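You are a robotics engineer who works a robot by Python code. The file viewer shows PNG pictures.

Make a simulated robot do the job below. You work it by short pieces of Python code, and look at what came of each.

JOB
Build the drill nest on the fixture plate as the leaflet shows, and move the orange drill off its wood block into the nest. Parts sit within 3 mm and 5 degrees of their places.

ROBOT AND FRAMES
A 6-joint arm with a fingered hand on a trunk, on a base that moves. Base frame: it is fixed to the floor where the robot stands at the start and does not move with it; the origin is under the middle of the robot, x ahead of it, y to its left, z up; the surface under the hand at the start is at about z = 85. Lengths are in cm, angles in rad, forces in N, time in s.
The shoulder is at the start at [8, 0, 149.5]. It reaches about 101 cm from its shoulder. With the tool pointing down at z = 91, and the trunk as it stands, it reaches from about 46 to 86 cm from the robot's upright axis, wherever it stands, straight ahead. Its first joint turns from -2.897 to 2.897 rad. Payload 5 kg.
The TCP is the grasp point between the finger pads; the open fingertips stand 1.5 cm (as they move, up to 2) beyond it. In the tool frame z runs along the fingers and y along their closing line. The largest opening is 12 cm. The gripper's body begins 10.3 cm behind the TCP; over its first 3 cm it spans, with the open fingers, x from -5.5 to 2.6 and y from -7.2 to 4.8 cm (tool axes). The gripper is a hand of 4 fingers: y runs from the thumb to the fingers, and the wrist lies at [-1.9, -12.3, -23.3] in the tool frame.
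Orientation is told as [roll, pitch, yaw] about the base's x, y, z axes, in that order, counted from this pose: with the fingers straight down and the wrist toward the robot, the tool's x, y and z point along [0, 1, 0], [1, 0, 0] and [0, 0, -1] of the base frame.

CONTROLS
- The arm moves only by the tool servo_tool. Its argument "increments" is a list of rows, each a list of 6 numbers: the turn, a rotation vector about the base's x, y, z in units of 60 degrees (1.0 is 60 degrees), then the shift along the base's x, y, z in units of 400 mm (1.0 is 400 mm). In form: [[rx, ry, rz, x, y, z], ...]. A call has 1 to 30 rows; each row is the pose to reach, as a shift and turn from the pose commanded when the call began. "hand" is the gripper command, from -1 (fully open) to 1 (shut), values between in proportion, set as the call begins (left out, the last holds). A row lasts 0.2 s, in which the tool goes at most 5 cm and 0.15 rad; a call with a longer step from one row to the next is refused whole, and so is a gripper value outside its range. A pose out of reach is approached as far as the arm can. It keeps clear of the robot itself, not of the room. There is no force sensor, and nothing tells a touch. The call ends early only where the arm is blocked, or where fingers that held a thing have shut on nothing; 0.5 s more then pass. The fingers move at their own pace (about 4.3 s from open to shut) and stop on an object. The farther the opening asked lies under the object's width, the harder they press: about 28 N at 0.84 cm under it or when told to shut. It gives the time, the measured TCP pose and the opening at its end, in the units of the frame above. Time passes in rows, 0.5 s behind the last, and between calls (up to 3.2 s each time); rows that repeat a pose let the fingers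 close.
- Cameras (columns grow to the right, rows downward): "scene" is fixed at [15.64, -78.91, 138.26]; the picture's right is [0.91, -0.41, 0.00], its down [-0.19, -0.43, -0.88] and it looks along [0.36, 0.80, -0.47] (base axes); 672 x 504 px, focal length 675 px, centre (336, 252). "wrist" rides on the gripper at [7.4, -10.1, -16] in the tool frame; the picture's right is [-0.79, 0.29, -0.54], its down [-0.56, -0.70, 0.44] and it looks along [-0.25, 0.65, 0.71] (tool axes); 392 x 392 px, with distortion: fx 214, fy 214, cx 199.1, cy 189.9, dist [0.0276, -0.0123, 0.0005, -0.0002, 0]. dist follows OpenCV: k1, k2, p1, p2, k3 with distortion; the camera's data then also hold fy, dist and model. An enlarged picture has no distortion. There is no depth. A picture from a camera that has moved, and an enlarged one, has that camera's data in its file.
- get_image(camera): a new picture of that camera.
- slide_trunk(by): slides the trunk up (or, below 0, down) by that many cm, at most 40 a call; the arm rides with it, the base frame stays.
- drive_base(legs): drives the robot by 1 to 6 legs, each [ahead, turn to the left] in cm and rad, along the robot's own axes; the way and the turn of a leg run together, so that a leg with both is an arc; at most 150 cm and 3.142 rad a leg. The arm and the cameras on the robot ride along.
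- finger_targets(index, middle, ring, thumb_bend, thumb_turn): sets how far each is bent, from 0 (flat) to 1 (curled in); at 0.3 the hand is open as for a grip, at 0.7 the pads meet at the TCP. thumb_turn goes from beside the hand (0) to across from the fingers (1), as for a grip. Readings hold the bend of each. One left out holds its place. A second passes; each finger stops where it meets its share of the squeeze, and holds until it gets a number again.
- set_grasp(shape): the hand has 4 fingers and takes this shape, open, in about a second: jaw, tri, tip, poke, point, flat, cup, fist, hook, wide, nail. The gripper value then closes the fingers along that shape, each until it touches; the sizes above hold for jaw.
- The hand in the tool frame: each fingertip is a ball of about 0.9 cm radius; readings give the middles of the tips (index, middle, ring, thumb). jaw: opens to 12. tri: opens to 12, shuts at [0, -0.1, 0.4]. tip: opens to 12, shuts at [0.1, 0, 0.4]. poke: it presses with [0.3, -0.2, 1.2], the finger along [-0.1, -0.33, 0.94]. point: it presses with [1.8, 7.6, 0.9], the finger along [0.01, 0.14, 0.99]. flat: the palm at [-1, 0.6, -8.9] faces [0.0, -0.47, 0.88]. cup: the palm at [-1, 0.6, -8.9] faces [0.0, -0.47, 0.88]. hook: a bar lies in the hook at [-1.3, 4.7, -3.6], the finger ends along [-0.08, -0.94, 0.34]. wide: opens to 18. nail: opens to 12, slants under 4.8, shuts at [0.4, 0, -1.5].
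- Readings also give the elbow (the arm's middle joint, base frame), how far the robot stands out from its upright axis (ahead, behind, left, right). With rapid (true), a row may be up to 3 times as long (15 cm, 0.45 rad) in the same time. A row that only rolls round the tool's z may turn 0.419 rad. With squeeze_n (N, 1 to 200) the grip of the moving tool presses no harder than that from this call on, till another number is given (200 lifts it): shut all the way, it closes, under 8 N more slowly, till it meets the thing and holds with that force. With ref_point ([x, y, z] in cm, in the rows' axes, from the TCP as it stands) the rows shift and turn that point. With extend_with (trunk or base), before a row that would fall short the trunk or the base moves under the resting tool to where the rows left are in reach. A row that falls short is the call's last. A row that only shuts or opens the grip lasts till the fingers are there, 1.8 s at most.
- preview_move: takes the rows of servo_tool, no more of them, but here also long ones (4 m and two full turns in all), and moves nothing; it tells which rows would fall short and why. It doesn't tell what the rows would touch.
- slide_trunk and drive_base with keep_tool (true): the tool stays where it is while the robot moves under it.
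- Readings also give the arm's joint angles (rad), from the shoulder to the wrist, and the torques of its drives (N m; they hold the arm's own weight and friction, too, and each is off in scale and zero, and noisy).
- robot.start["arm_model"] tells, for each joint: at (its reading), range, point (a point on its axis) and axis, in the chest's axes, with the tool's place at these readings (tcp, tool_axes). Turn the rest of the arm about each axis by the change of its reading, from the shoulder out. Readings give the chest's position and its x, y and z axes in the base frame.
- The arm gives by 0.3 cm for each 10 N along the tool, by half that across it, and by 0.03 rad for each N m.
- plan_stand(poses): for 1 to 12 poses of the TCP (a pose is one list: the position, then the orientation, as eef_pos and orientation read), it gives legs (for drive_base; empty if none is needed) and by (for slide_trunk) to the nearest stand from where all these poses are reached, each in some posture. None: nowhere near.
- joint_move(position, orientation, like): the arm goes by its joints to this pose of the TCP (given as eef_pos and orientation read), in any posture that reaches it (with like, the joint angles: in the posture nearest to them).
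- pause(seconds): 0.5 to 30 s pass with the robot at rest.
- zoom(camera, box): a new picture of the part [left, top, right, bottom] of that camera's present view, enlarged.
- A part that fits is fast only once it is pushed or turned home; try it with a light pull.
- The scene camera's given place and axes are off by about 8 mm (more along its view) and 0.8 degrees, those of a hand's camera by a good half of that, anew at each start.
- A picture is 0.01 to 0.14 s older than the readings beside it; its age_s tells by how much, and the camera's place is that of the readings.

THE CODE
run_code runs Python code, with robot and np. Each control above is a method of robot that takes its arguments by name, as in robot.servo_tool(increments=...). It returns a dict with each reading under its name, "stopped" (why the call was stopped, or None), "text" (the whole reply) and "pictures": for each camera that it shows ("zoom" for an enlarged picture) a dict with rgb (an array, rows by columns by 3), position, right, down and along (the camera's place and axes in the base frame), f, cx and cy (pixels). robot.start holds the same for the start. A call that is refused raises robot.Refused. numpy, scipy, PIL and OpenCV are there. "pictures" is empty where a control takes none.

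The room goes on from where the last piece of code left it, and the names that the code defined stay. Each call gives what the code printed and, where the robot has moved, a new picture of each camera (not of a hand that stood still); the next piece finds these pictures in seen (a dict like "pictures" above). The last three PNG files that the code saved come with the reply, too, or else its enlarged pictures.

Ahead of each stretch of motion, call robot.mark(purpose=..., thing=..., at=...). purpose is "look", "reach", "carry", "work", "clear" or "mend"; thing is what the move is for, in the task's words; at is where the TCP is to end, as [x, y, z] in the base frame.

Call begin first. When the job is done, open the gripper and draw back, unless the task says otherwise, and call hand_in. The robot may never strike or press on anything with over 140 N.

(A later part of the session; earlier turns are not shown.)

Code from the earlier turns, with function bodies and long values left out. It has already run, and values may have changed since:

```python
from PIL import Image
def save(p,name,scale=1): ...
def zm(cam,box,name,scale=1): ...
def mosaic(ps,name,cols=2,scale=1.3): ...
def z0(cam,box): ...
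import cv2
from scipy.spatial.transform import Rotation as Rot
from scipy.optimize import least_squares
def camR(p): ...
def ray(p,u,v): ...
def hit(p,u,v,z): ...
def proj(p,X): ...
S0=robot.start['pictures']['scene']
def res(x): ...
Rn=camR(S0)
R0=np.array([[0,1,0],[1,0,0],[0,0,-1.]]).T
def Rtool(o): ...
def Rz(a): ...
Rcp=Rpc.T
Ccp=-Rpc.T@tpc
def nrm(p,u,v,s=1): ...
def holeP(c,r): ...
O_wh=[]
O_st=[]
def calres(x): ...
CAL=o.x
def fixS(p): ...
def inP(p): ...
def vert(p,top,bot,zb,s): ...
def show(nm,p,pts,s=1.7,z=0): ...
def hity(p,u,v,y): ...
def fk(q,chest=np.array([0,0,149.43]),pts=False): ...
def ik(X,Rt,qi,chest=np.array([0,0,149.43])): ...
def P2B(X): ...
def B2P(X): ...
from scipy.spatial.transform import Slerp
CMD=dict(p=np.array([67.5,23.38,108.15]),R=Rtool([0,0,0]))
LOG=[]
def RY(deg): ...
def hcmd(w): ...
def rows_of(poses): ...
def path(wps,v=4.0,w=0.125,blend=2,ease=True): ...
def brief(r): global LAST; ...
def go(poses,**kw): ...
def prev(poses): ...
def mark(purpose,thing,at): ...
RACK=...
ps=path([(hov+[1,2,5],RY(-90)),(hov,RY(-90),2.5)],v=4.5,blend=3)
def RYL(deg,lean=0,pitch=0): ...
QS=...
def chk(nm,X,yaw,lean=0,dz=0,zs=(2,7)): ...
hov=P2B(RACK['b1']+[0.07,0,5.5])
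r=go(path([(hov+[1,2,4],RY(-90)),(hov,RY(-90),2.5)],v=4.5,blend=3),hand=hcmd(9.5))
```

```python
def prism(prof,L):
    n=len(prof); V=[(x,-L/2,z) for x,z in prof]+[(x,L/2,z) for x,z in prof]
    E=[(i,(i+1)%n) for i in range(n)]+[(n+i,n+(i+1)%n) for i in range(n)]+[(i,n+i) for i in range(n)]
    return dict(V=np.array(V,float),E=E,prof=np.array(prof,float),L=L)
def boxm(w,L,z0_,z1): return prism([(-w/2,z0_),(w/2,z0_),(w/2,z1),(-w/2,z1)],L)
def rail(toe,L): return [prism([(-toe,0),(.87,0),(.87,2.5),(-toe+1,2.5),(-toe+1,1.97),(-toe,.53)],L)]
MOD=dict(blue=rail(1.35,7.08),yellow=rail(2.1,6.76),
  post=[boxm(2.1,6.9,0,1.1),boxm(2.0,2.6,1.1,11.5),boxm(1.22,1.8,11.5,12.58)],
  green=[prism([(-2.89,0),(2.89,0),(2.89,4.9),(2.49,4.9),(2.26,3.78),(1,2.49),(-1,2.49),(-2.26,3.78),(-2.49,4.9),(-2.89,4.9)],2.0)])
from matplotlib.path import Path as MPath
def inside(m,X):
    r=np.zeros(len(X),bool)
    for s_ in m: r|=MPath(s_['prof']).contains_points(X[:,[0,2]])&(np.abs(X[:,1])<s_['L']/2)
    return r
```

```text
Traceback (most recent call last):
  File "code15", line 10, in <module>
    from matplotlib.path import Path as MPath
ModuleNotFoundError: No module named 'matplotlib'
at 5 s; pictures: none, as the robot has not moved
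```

```python
def inpoly(P,Q):
    r=np.zeros(len(Q),bool); n=len(P)
    for i in range(n):
        a,b=P[i],P[(i+1)%n]
        if a[1]==b[1]: continue
        r^=((a[1]>Q[:,1])!=(b[1]>Q[:,1]))&(Q[:,0]<(b[0]-a[0])*(Q[:,1]-a[1])/(b[1]-a[1])+a[0])
    return r
def inside(m,X):
    r=np.zeros(len(X),bool)
    for s_ in m: r|=inpoly(s_['prof'],X[:,[0,2]])&(np.abs(X[:,1])<s_['L']/2)
    return r
def samples(m,Cl,step=0.15):
    X=[];D=[]
    for s_ in m:
        for a,b in s_['E']:
            A,B=s_['V'][a],s_['V'][b]; L=np.linalg.norm(B-A); n=max(2,int(L/step))
            for t in np.linspace(.1/L,1-.1/L,n): X.append(A+t*(B-A)); D.append((B-A)/L)
    X=np.array(X);D=np.array(D); d=Cl-X; d/=np.linalg.norm(d,axis=1)[:,None]
    vis=np.ones(len(X),bool); beh=np.zeros(len(X),bool)
    for t in np.r_[0.02,0.05,np.arange(.1,9,.1)]:
        vis&=~inside(m,X+t*d); beh|=inside(m,X-t*d)
    return X[vis],D[vis],~beh[vis]
def fixW(p,cal=None):
    cal=CAL if cal is None else cal
    q=dict(p); R_=camR(p); Rp=Rz(cal[3])
    q['position']=Rp.T@(np.array(p['position'])+R_@cal[4:7]-cal[:3]); q['right'],q['down'],q['along']=(Rp.T@R_@Rot.from_rotvec(cal[7:10]).as_matrix()).T; return q
def overlay(p,items,name=None,s=2,pts=None):
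    im=cv2.resize(np.asarray(p['rgb']).astype(np.uint8),None,fx=s,fy=s,interpolation=cv2.INTER_CUBIC)
    for m,R,t in items:
        X,D,sil=samples(MOD[m],R.T@(p['position']-t))
        for u,v in proj(p,X@R.T+t)*s:
            if abs(u)<5000 and abs(v)<5000: cv2.circle(im,(int(u),int(v)),1,(255,0,0),-1)
    if pts is not None:
        for u,v in proj(p,np.array(pts))*s:
            if abs(u)<5000 and abs(v)<5000: cv2.drawMarker(im,(int(u),int(v)),(255,0,255),cv2.MARKER_CROSS,12,1)
    if name: Image.fromarray(im).save(name)
    return im
def zoomat(cam,Xp,half):
    base=inP(S0) if cam=='scene' else fixW(robot.get_image(camera='wrist')['pictures']['wrist'])
    u,v=proj(base,Xp)[0]
    if cam=='scene':
        hw,hh=half,half*.75; u=np.clip(u,hw,672-hw); v=np.clip(v,hh,504-hh)
    else:
        hw=hh=half; u=np.clip(u,hw,392-hw); v=np.clip(v,hh,392-hh)
    return z0(cam,[int(round(a)) for a in (u-hw,v-hh,u+hw,v+hh)])
def tipsB(r=None):
    r=r or LAST; return np.array(r['eef_pos'])+np.array(r['fingertips'])@Rtool(r['orientation']).T
I3=np.eye(3); KIND=dict(b1='blue',b2='blue',y1='yellow',y2='yellow',post='post')
W1=z0('wrist',[0,90,240,330]); 
print(Rtool(LAST['orientation']).T@(W1['position']-np.array(LAST['eef_pos'])))
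overlay(fixW(W1),[(KIND[k],I3,RACK[k]) for k in RACK],'a.png',3,B2P(tipsB()))
S1=zoomat('scene',RACK['b1']+[0,0,4],64)
overlay(inP(S1),[(KIND[k],I3,RACK[k]) for k in RACK],'b.png',2,B2P(tipsB()))
DR1=z0('scene',[208,20,338,118]); save(DR1,'c.png',2)
```

```text
[  7.421 -10.156 -15.835]
at 5 s; pictures: a.png, b.png, c.png
```

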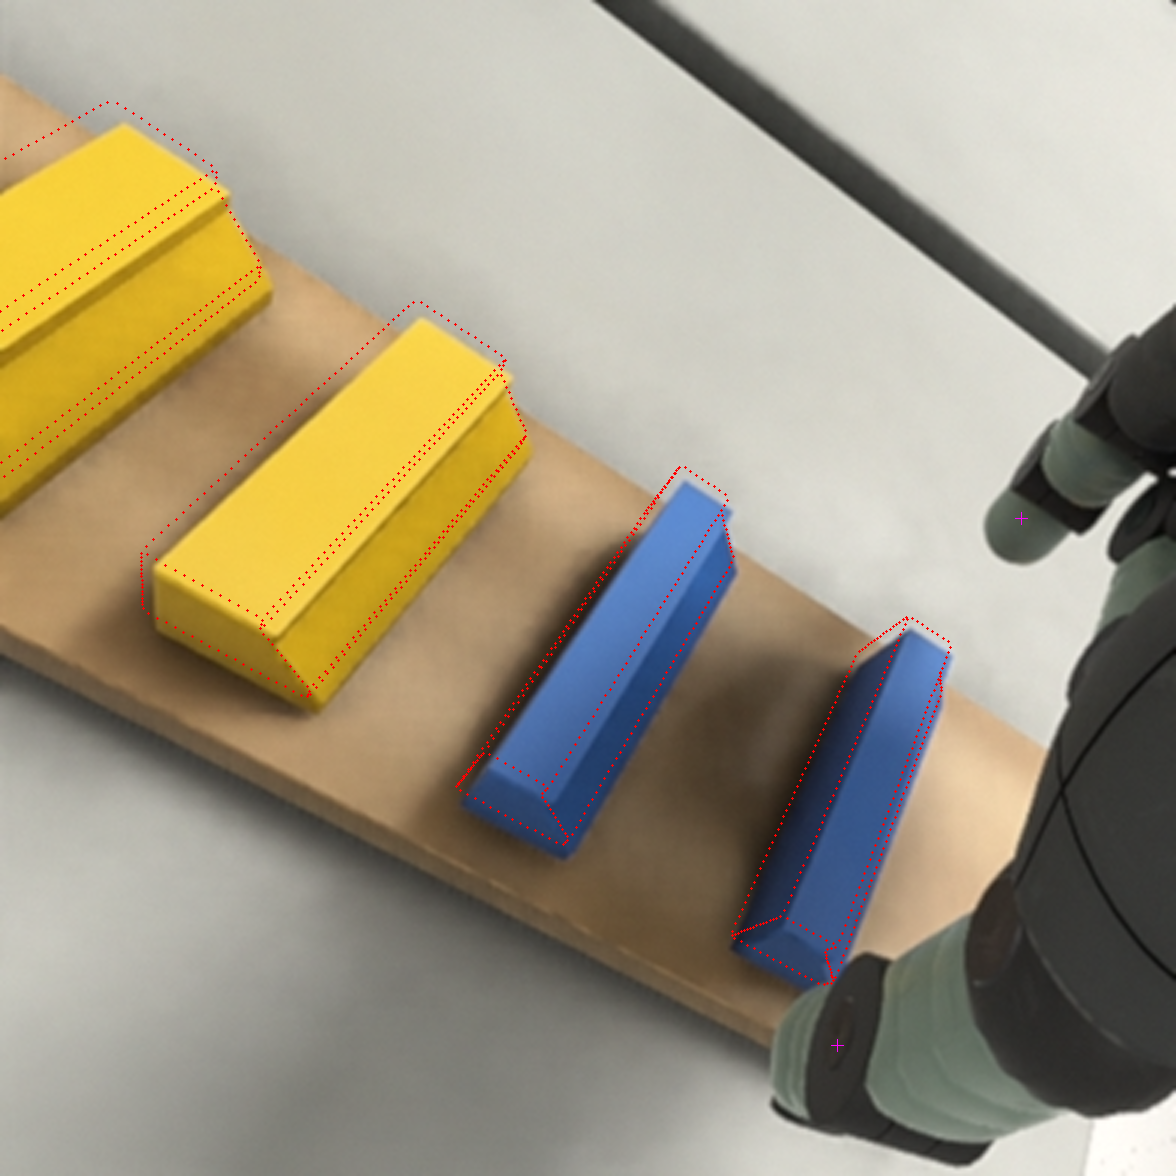

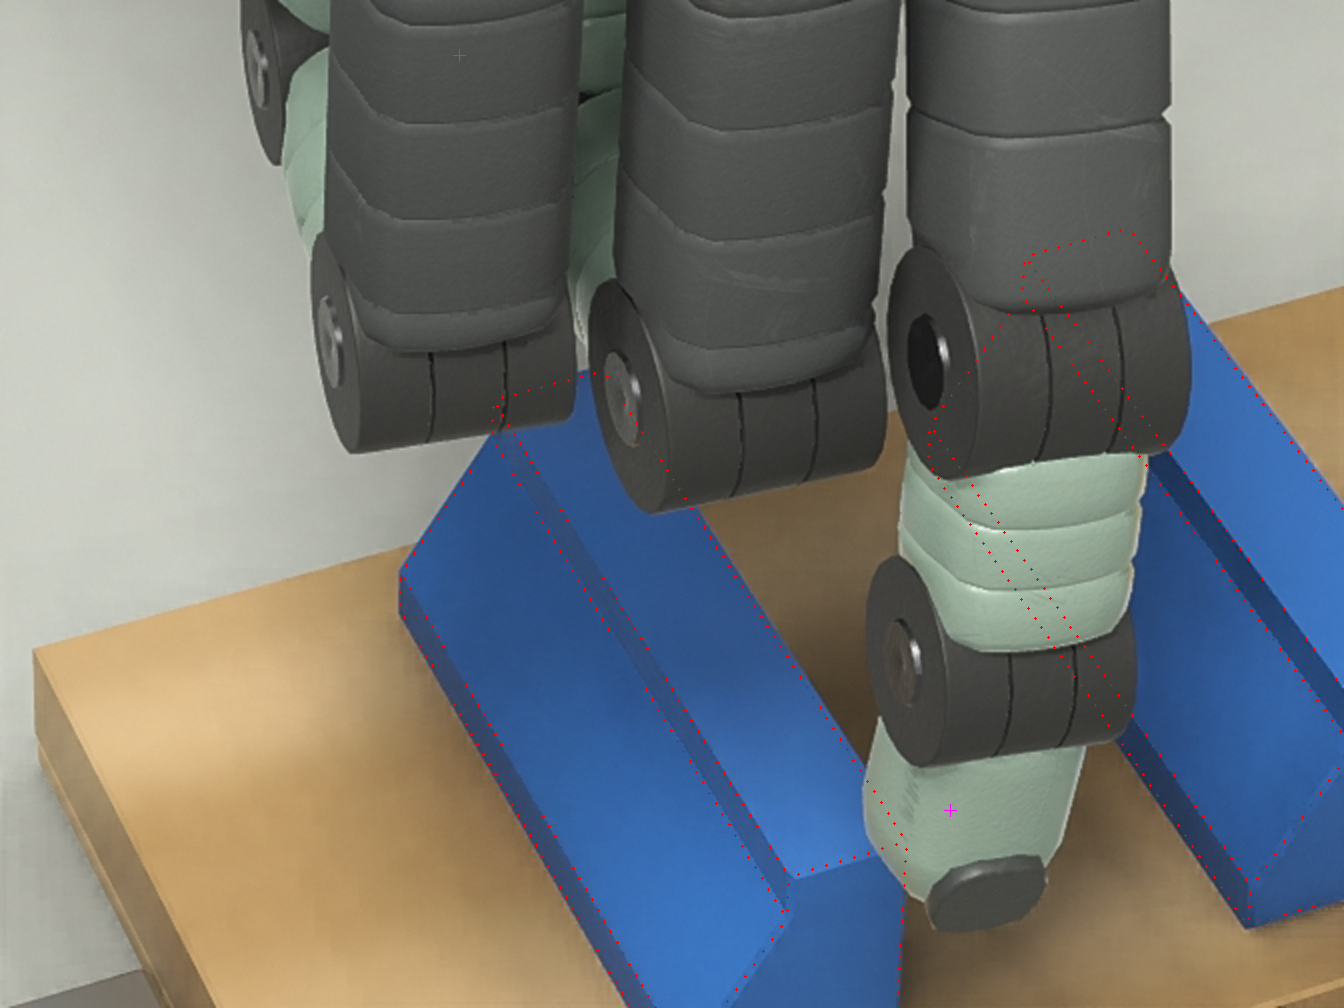

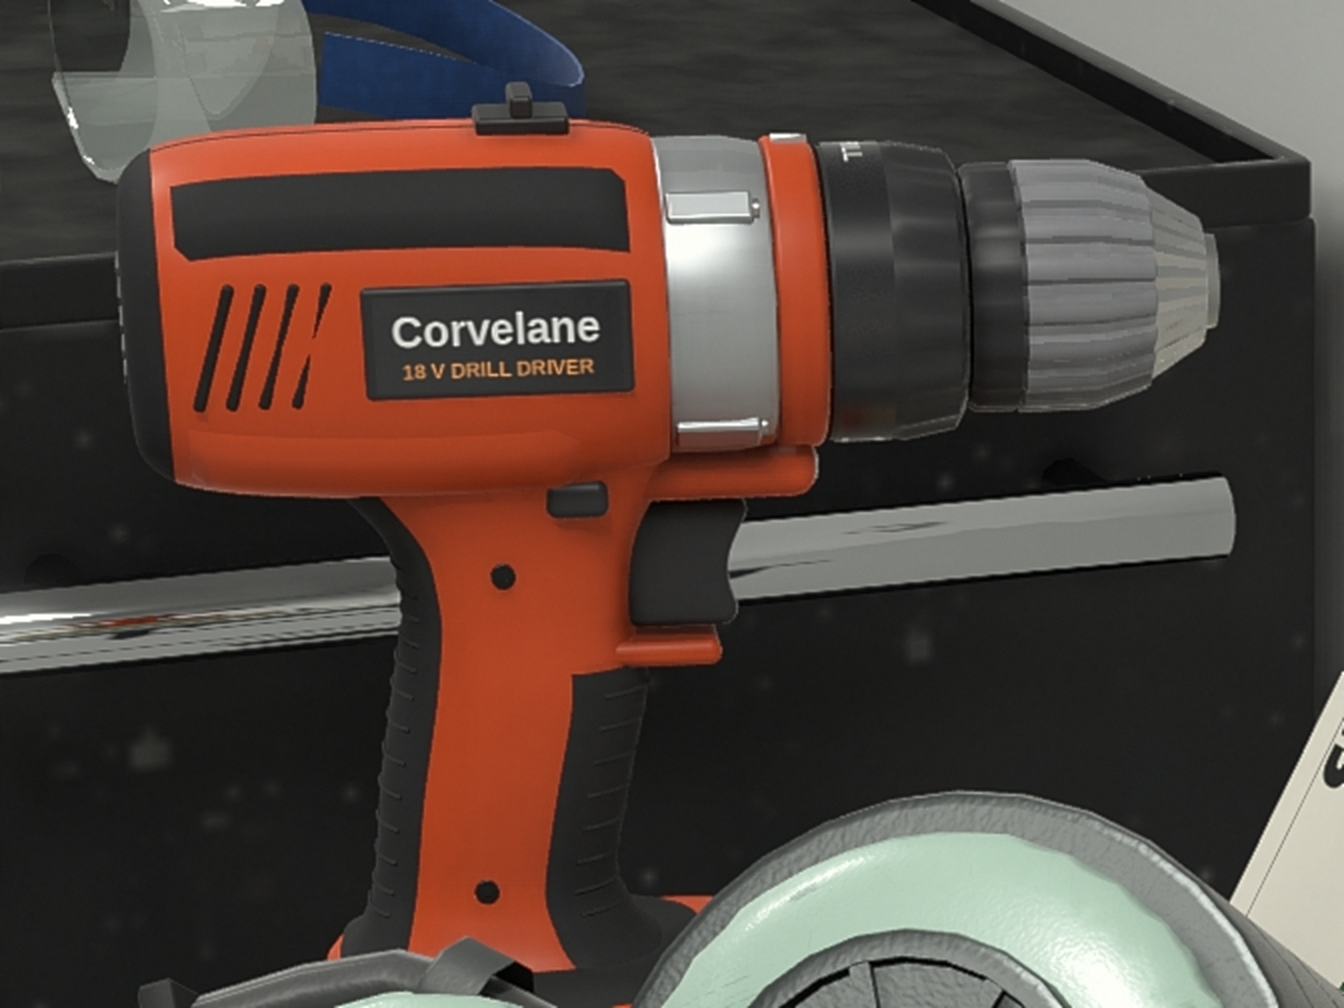

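```python
def cor(k,i): return RACK[k]+MOD[KIND[k]][0]['V'][i]
# V: 0 toe bottom,1 back bottom,2 back top,3 front top ; +6 for +y end
cs={('y2',2):(124,123),('y2',3):(231,193),('y1',2):(423,318),('y1',3):(513,377),('y1',8):(154,564),('y1',9):(273,640),('y1',7):(156,629),('y1',6):(313,715),
('b2',2):(685,481),('b2',3):(732,511),('b2',8):(497,774),('b2',9):(553,809),('b2',7):(462,801),('b2',6):(565,859),
('b1',2):(910,629),('b1',3):(953,656),('b1',8):(787,926),('b1',9):(833,957),('b1',7):(731,946)}
for (k,i),(u,v) in cs.items(): O_wh.append((camR(W1),np.array(W1['position']),cor(k,i),nrm(W1,u,v,3)))
O_st.append((tipsB()[0],nrm(S1,968,806,2)))
O_wt=[(camR(W1),np.array(W1['position']),tipsB()[0],nrm(W1,1024,523,3))]
def calres(x):
    Rp=Rz(x[3]); tp=x[:3]; Rc=Rp@Rcp; Cc=tp+Rp@Ccp; dR=Rot.from_rotvec(x[7:10]).as_matrix()
    r=[(Cc-S0['position'])/0.6, Rot.from_matrix(Rc@Rn.T).as_rotvec()/np.radians(.55), x[4:7]/0.3, x[7:10]/np.radians(.3)]
    for R_,C_,X,uv in O_wh:
        c=(R_@dR).T@(tp+Rp@X-C_-R_@x[4:7]); r.append((c[:2]/c[2]-uv)*c[2]/0.2)
    for X,uv in O_st:
        c=Rc.T@(X-Cc); r.append((c[:2]/c[2]-uv)*c[2]/0.15)
    for R_,C_,X,uv in O_wt:
        c=(R_@dR).T@(X-C_-R_@x[4:7]); r.append((c[:2]/c[2]-uv)*c[2]/0.1)
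    return np.concatenate(r)
o=least_squares(calres,CAL); print(CAL); CAL=o.x
print(CAL,np.sqrt(np.diag(np.linalg.inv(o.jac.T@o.jac))));print(o.fun)
print(P2B(RACK['b1']),B2P(tipsB()))
overlay(fixW(W1),[(KIND[k],I3,RACK[k]) for k in RACK],'a.png',3,B2P(tipsB()));
```

```text
[53.602  0.831 86.722 -0.047  0.268 -0.177  0.097  0.003  0.003 -0.003]
[53.596  0.94  86.665 -0.049  0.26  -0.294 -0.09   0.004  0.001 -0.001] [0.056 0.071 0.064 0.002 0.125 0.122 0.114 0.004 0.004 0.003]
[-0.744  0.805 -0.693 -1.469  0.69  -0.072  0.866 -0.981 -0.299  0.846  0.262 -0.236  0.063 -0.038  0.073 -0.086  0.025 -0.053  0.059 -0.054  0.063
 -0.084 -0.084 -0.004  0.026 -0.073  0.055 -0.03   0.029 -0.06   0.035 -0.019  0.089 -0.019 -0.057 -0.163 -0.444 -0.407  0.049 -0.104 -0.063 -0.178
 -0.121  0.497 -0.06  -0.279 -0.197 -0.162  0.193 -0.075  0.036 -0.08   0.165  0.105 -0.486 -0.564  0.169 -0.57  -0.003  0.133  0.2   -0.013  0.158
  0.002  0.095  0.109 -0.066  0.338  0.713  0.24   0.336  0.269  0.188 -0.086  0.124  0.006 -0.303 -0.243  0.602 -0.82  -0.051  0.403 -0.236  0.383]
[ 39.968 -32.403  86.665] [[-11.708 -39.738   5.12 ]
 [-12.99  -33.826  11.063]
 [-15.113 -33.401  12.069]
 [-11.758 -28.408   5.231]]
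at 5 s; pictures: a.png
```

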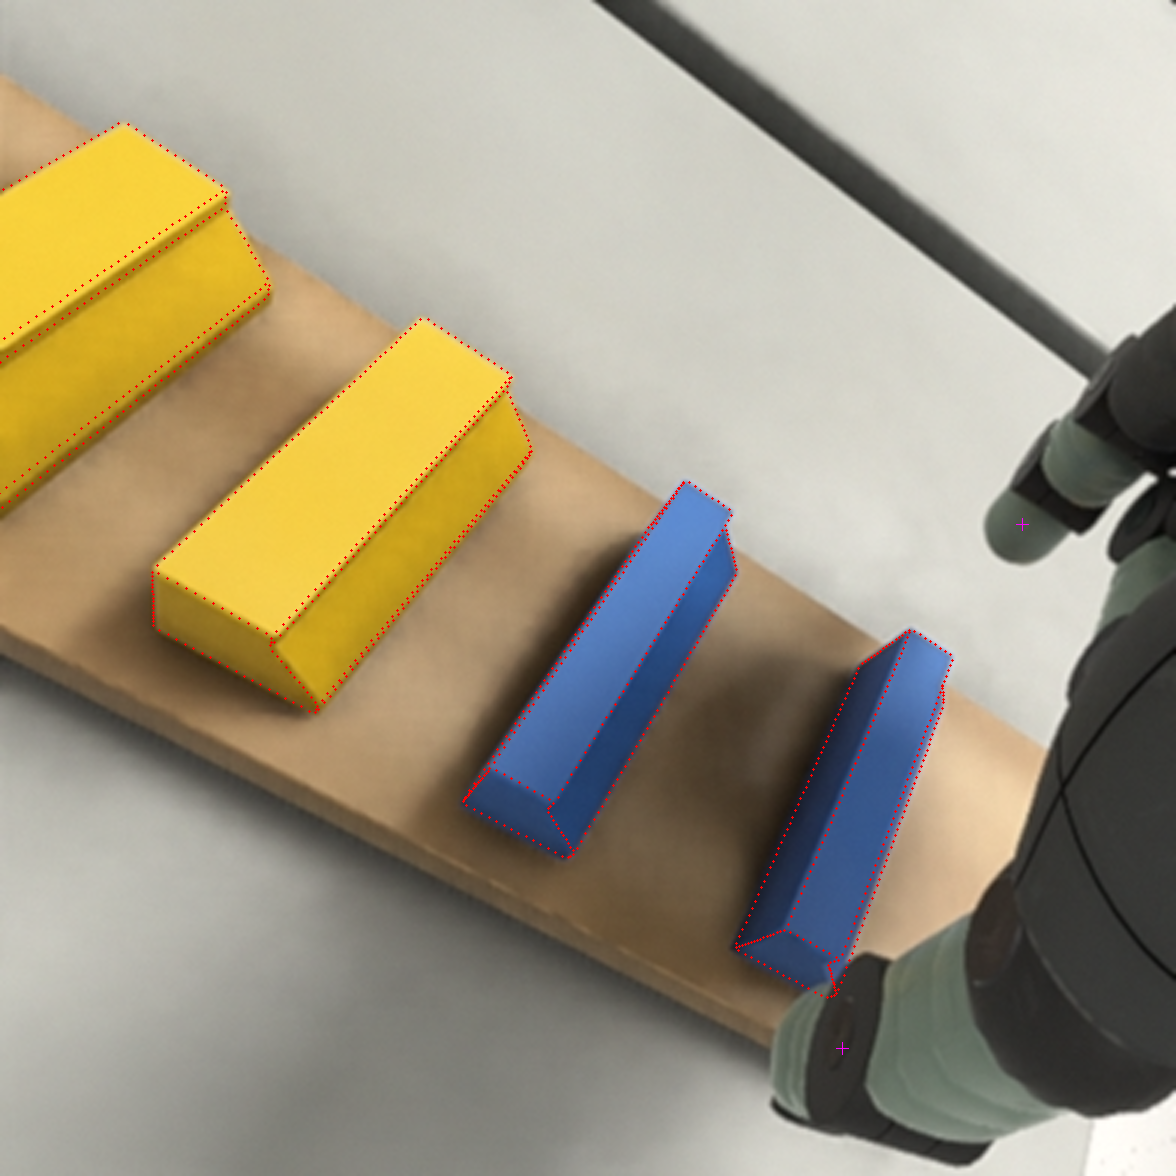

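```python
g=P2B(RACK['b1']+[0.03,-0.07,1.9])
go(path([(g,RY(-90))],v=1.5,blend=1.5))
def hold(n=1): return [(CMD['p'].copy(),CMD['R'])]*n
r=go(hold(1),hand=1,squeeze_n=15)
W=zoomat('wrist',RACK['b1']+[0,0,1.3],70); S=zoomat('scene',RACK['b1']+[0,0,2],56)
overlay(fixW(W),[('blue',I3,RACK['b1'])],'a.png',2.5,B2P(tipsB()));overlay(inP(S),[('blue',I3,RACK['b1'])],'b.png',1.5,B2P(tipsB()));print(B2P(tipsB()))
```

```text
t 6.4 stopped None pos [39.89, -32.44, 88.68] cmd [ 39.995 -32.474  88.565] ori [0.002, -0.001, -1.618] rot err [-0.001 -0.002  0.002] gap 9.34
  tips [[0.07, 5.58, 0.49], [-1.19, -0.34, -5.45], [-3.31, -0.77, -6.46], [0.04, -5.75, 0.39]] bend [0.38, 0.93, 0.95, 0.39, 0.99]
  q [0.579, -0.037, 0.0, 1.817, -0.55, -1.433, 1.018] tau [-0.57, 9.53, 0.64, 11.56, -0.7, 0.84, -0.18] chest [-0.05, 0.03, 149.43] fk [ 39.943 -32.34   88.61 ]
t 8.1 stopped None pos [39.89, -32.46, 88.71] cmd [ 39.995 -32.474  88.565] ori [0.004, -0.001, -1.618] rot err [-0.001 -0.004  0.002] gap 6.59
  tips [[0.0, 4.12, 0.54], [-1.23, -0.5, -6.2], [-3.27, -0.81, -7.07], [0.07, -4.28, 0.39]] bend [0.47, 0.96, 0.98, 0.48, 1.0]
  q [0.581, -0.037, 0.0, 1.817, -0.55, -1.433, 1.018] tau [-0.88, 9.38, 0.78, 11.02, -0.53, 0.66, -0.28] chest [-0.06, 0.02, 149.43] fk [ 39.879 -32.404  88.61 ]
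[[-12.046 -38.152   1.509]
 [-13.311 -33.527   8.24 ]
 [-15.355 -33.22    9.101]
 [-11.991 -29.751   1.651]]
at 8 s; pictures: scene, wrist, a.png, b.png
```

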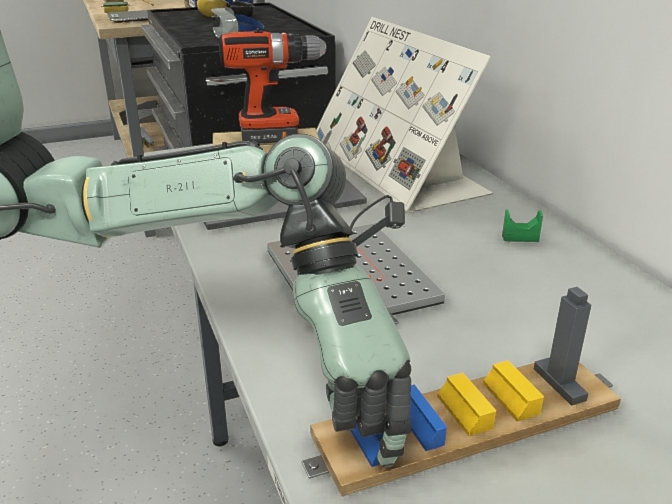

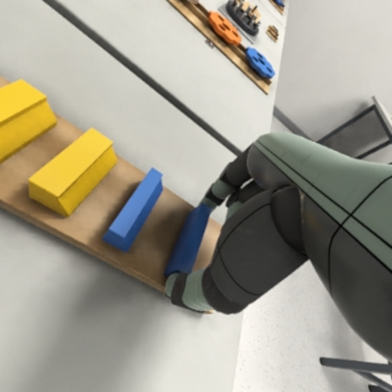

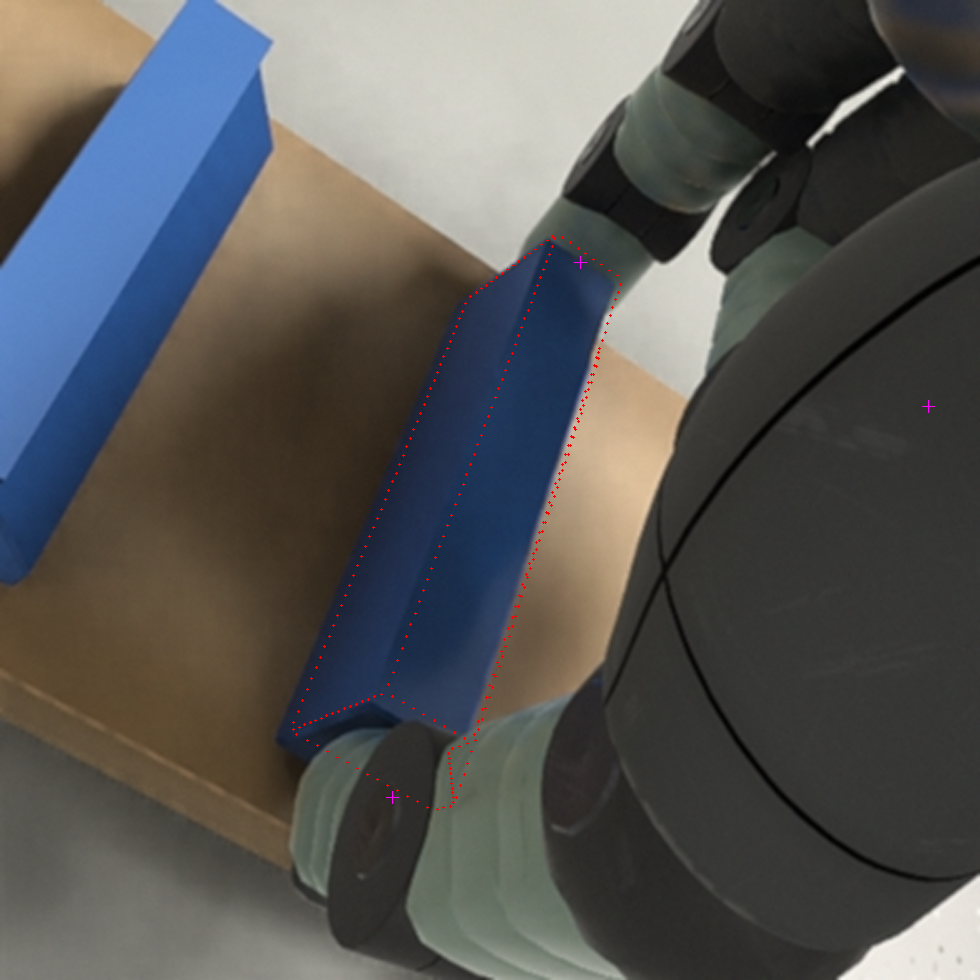

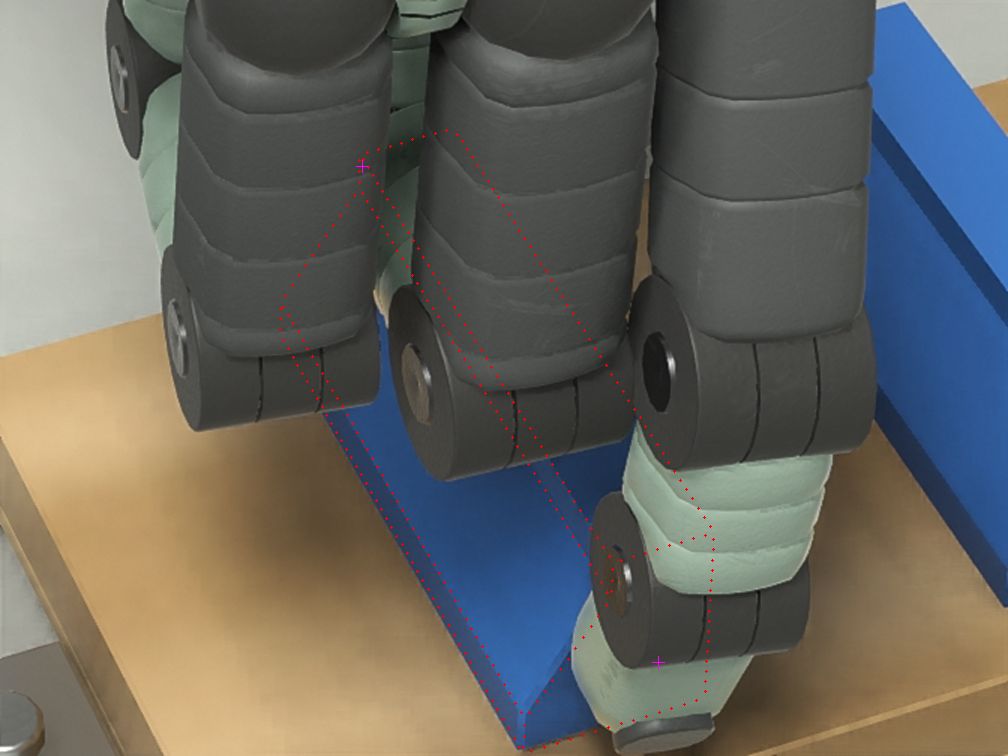

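```python
mark('carry','first blue rail',P2B([5,0,1.9]))
r=go(path([(CMD['p']+[0,0,1.6],CMD['R'],0.7),(CMD['p']+[0,0,3.2],CMD['R'],1.2)],blend=1))
def look(kind,R,t,hw=70,hs=56,extra=None):
    global W,S
    c=t+R@MOD[kind][0]['V'].mean(0) if kind!='post' else t+R@[0,0,4]
    W=zoomat('wrist',c,hw); S=zoomat('scene',c,hs)
    overlay(fixW(W),[(kind,R,t)],'a.png',2.5,extra);overlay(inP(S),[(kind,R,t)],'b.png',1.5,extra)
look('blue',I3,RACK['b1']+[0,0,3.2])
```

```text
t 9.6 stopped None pos [39.93, -32.45, 91.56] cmd [ 39.995 -32.474  91.765] ori [0.002, -0.001, -1.618] rot err [-0.001 -0.002  0.002] gap 6.55
  tips [[0.0, 4.12, 0.54], [-1.24, -0.3, -6.96], [-3.31, -0.55, -7.79], [0.07, -4.28, 0.39]] bend [0.47, 1.0, 1.0, 0.48, 1.0]
  q [0.583, -0.023, 0.0, 1.892, -0.545, -1.508, 0.97] tau [-0.56, 10.87, 0.52, 11.39, -0.67, 0.76, -0.26] chest [-0.05, 0.02, 149.43] fk [ 39.956 -32.552  91.663]
at 10 s; pictures: scene, wrist, a.png, b.png
```

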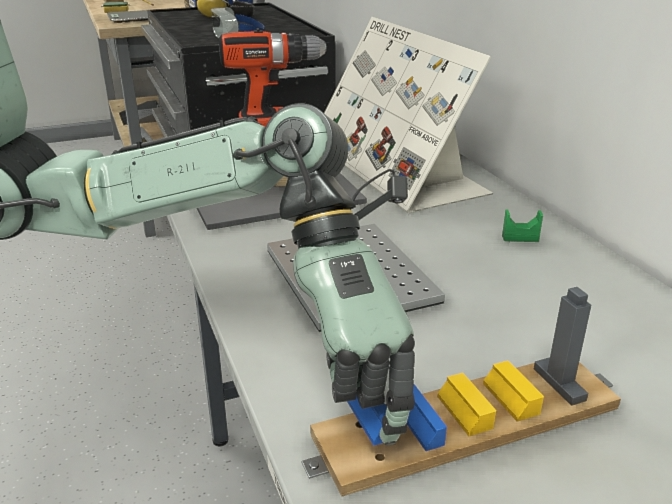

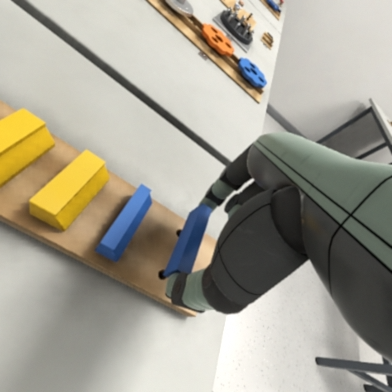

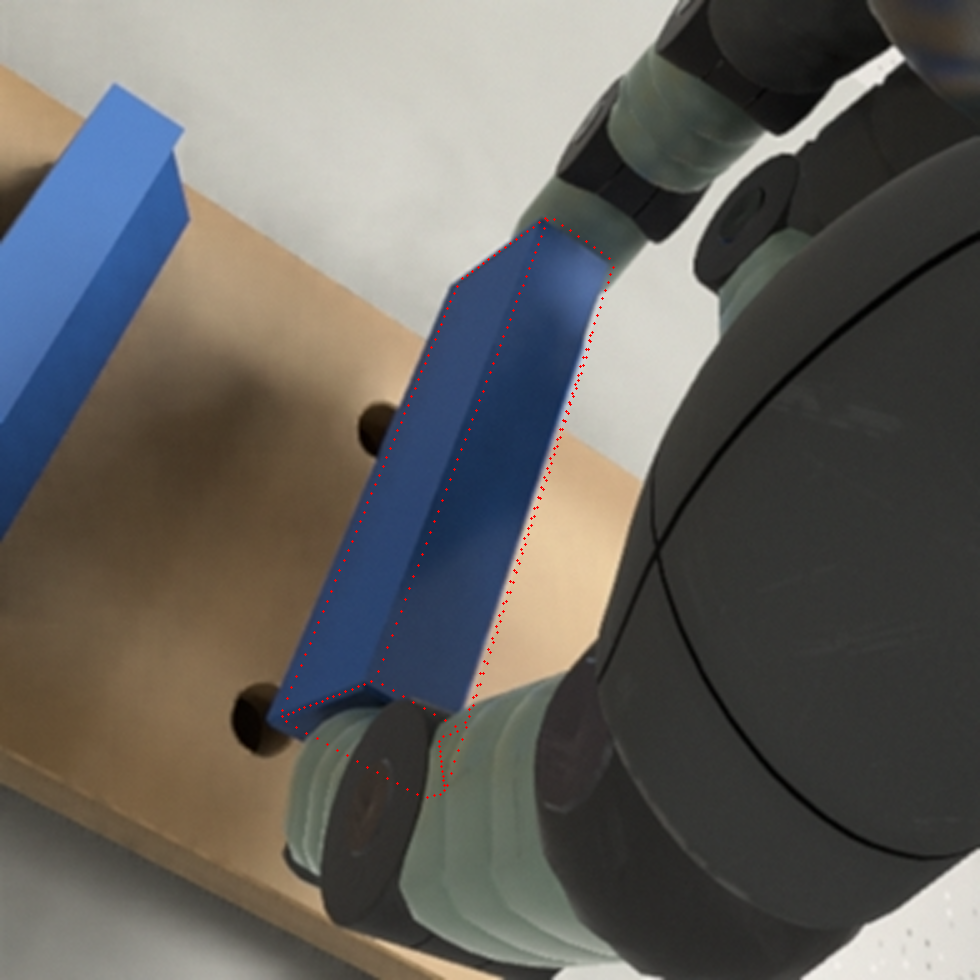

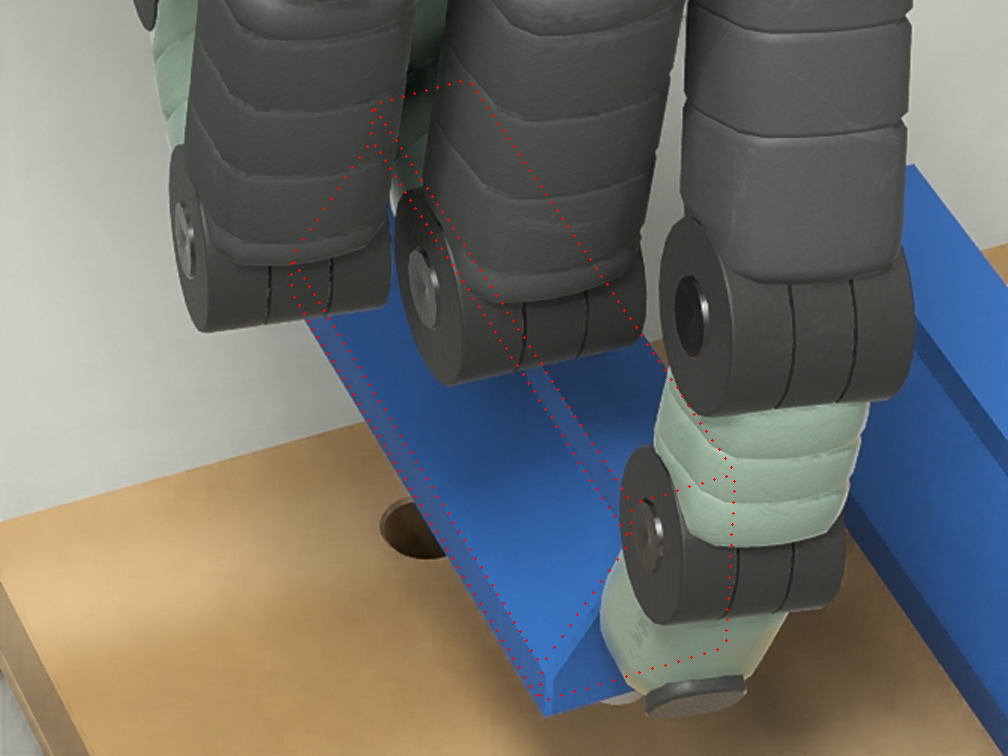

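```python
Sx=zoomat('scene',RACK['b1']+[0,0,0],40)
def circ(c,r,n=24): return [np.array(c)+r*np.array([np.cos(a),np.sin(a),0]) for a in np.linspace(0,2*np.pi,n,endpoint=False)]
def dots(im,p,pts,s,col=(255,0,255)):
    for u,v in proj(p,np.array(pts))*s:
        if abs(u)<5000 and abs(v)<5000: cv2.circle(im,(int(u),int(v)),1,col,-1)
    return im
hl=circ(RACK['b1']+[0,2.5,0],.47)+circ(RACK['b1']+[0,-2.5,0],.47)
Image.fromarray(dots(overlay(inP(Sx),[],None,2),inP(Sx),hl,2)).save('a.png')
Image.fromarray(dots(overlay(fixW(W),[('blue',I3,RACK['b2'])],None,2.5),fixW(W),hl,2.5)).save('b.png')
```

```text
at 10 s; pictures: a.png, b.png
```

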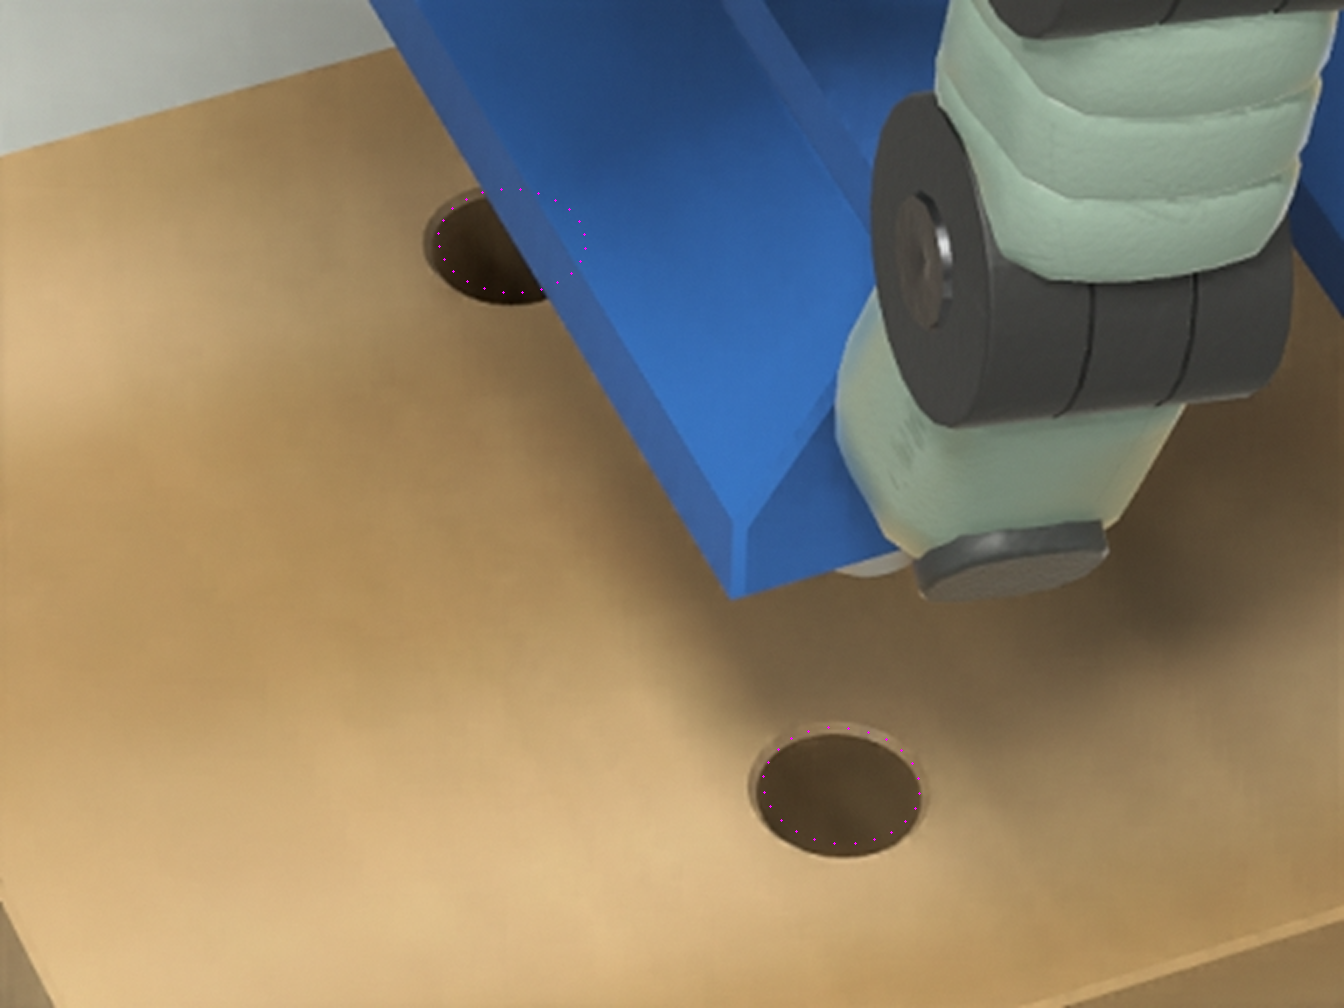

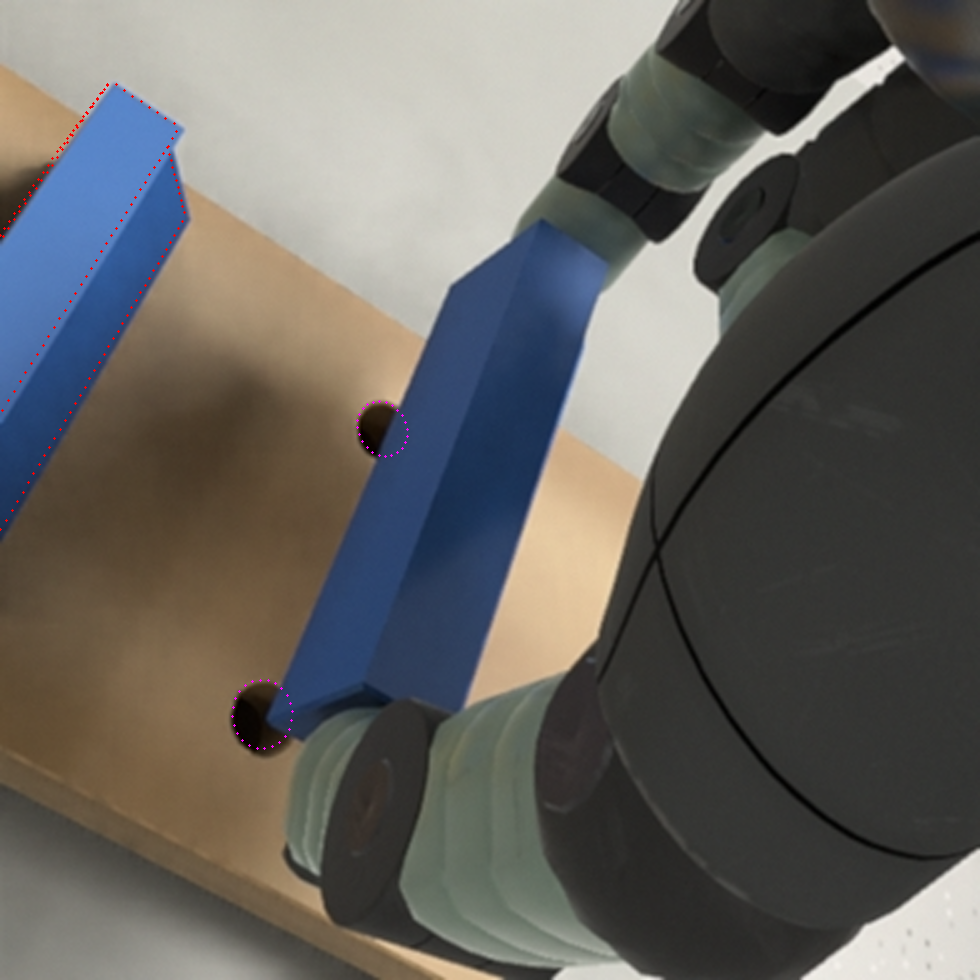

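```python
OFF=np.array([0.03,-0.07,1.9])
tgt=np.array([5,0,0.])
h=P2B(tgt+OFF+[0,0,1.5])
ps=path([(CMD['p']+[1.2,4,1.3],RY(-90),3),(h+[-.5,-1,2],RY(-90)),(h,RY(-90),1.5)],v=4,blend=2.5)
r=go(ps)
HOLES=[holeP(c,r_) for c in range(7) for r_ in range(9)]
look('blue',I3,tgt+[0,0,1.5],hw=90,hs=45,extra=HOLES)
```

```text
clock: 11.2
eef_pos: [47.54, -17.29, 92.73]
orientation: [-0.002, -0.006, -1.62]
finger_gap: 3.36
shape: tip
bend: [0.6, 0.95, 0.97, 0.59, 1.0]
fingertips: [[0.06, 2.27, 0.33], [-1.23, -0.5, -5.93], [-3.28, -0.82, -6.98], [0.07, -2.51, 0.29]]
joint angles: [0.127, 0.031, 0.0, 1.861, -0.667, -1.778, 1.311]
joint torques: [-0.07, 11.05, 0.51, 10.94, -0.9, 0.36, -0.27]
elbow: [13.14, -0.38, 109.07]
joints allow a turn about the tool's z of: [0.349, -2.793]
trunk travel left (down, up): [-77.4, 6.6]
robot x, y, heading: [0.17, 0.37, -0.002]
stands out: [57.4, 29.6, 33.8, 33.8]
chest position: [0.1, 0.08, 149.48]
chest axes: [[1.0, -0.0001, -0.0007], [0.0001, 1.0, -0.0006], [0.0007, 0.0006, 1.0]]
stopped in row 7: the held thing left the tool; the commanded pose is now the measured one
t 11.2 stopped stopped in row 7: the held thing left the tool; the commanded pose is now the measured one pos [47.54, -17.29, 92.73] cmd [58.617  0.624 90.065] ori [-0.002, -0.006, -1.62] rot err [-0.006  0.002 -0.   ] gap 3.36
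  tips [[0.06, 2.27, 0.33], [-1.23, -0.5, -5.93], [-3.28, -0.82, -6.98], [0.07, -2.51, 0.29]] bend [0.6, 0.95, 0.97, 0.59, 1.0]
  q [0.127, 0.031, 0.0, 1.861, -0.667, -1.778, 1.311] tau [-0.07, 11.05, 0.51, 10.94, -0.9, 0.36, -0.27] chest [0.1, 0.08, 149.48] fk [ 47.611 -17.425  92.754]
at 12 s; pictures: scene, wrist, a.png, b.png
```

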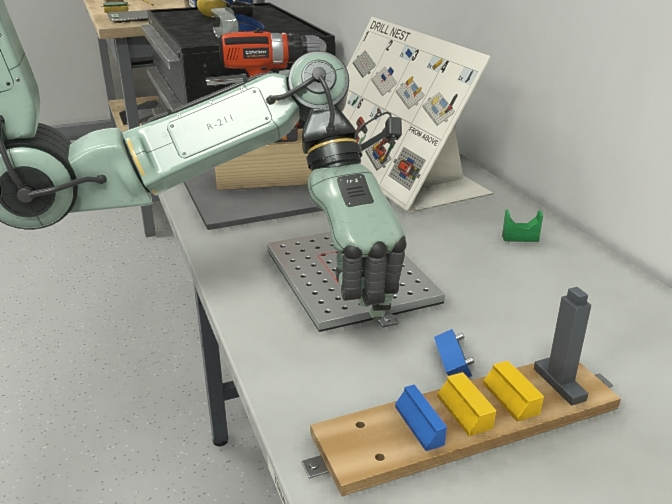

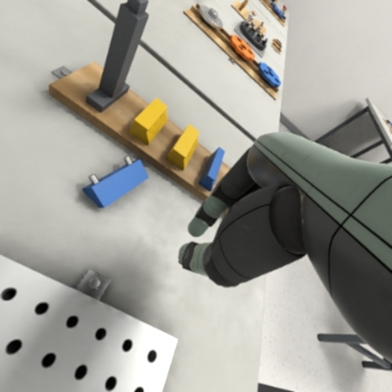

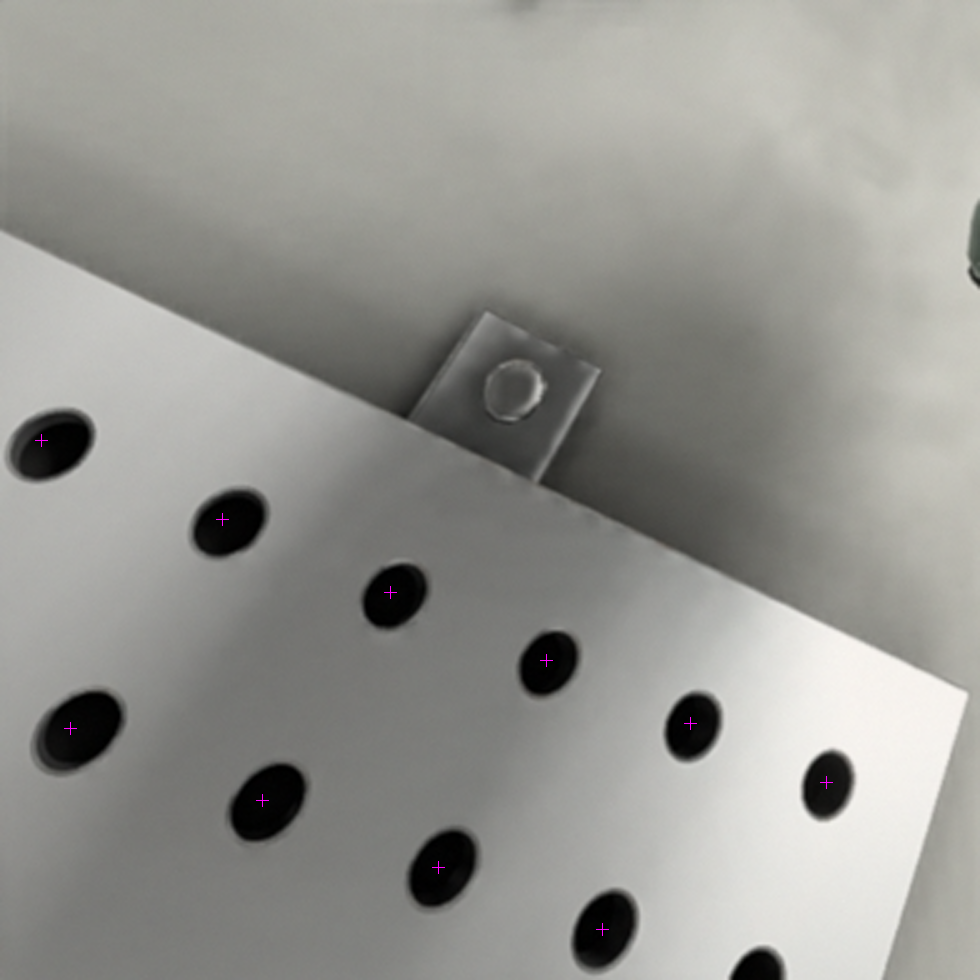

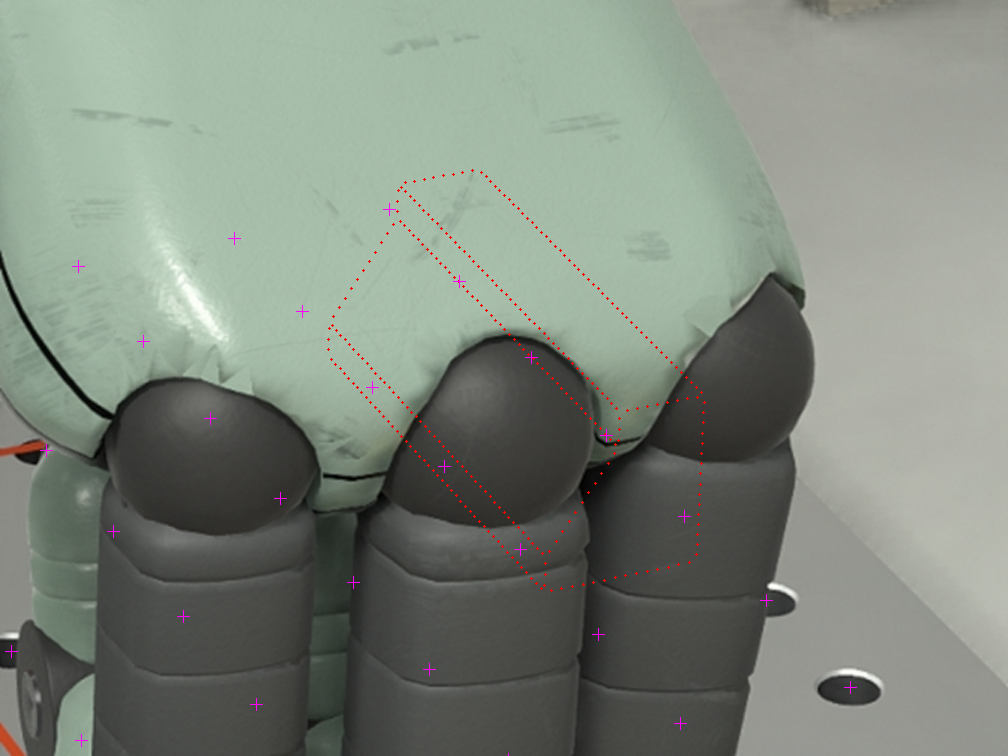

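```python
def resync():
    CMD['p']=np.array(LAST['eef_pos'],float); CMD['R']=Rtool(LAST['orientation'])
resync()
def go(poses,**kw):
    assert len(poses)<=30,len(poses)
    r=robot.servo_tool(increments=rows_of(poses),**kw)
    CMD['p'],CMD['R']=np.array(poses[-1][0]),poses[-1][1]
    brief(r)
    if r['stopped']: resync(); raise RuntimeError(r['stopped'])
    return r
Sf=z0('scene',[414,322,494,382]); Wf=z0('wrist',[72,140,160,228]); save(Sf,'a.png',2); save(Wf,'b.png',3)
Wh=z0('wrist',[160,170,280,290]); save(Wh,'c.png',2.5)
print({k:v for k,v in Wf.items() if k!='rgb'})
print(robot.get_image(camera='wrist')['text'])
```

```text
{'position': array([ 55.41,  -7.68, 108.55]), 'right': array([-0.802, -0.245,  0.545]), 'down': array([-0.525,  0.725, -0.446]), 'along': array([-0.287, -0.643, -0.71 ]), 'f': 955.1, 'cx': 564.1, 'cy': 222.2, 'age_s': 0.029}
taken
at 12 s; pictures: a.png, b.png, c.png
```

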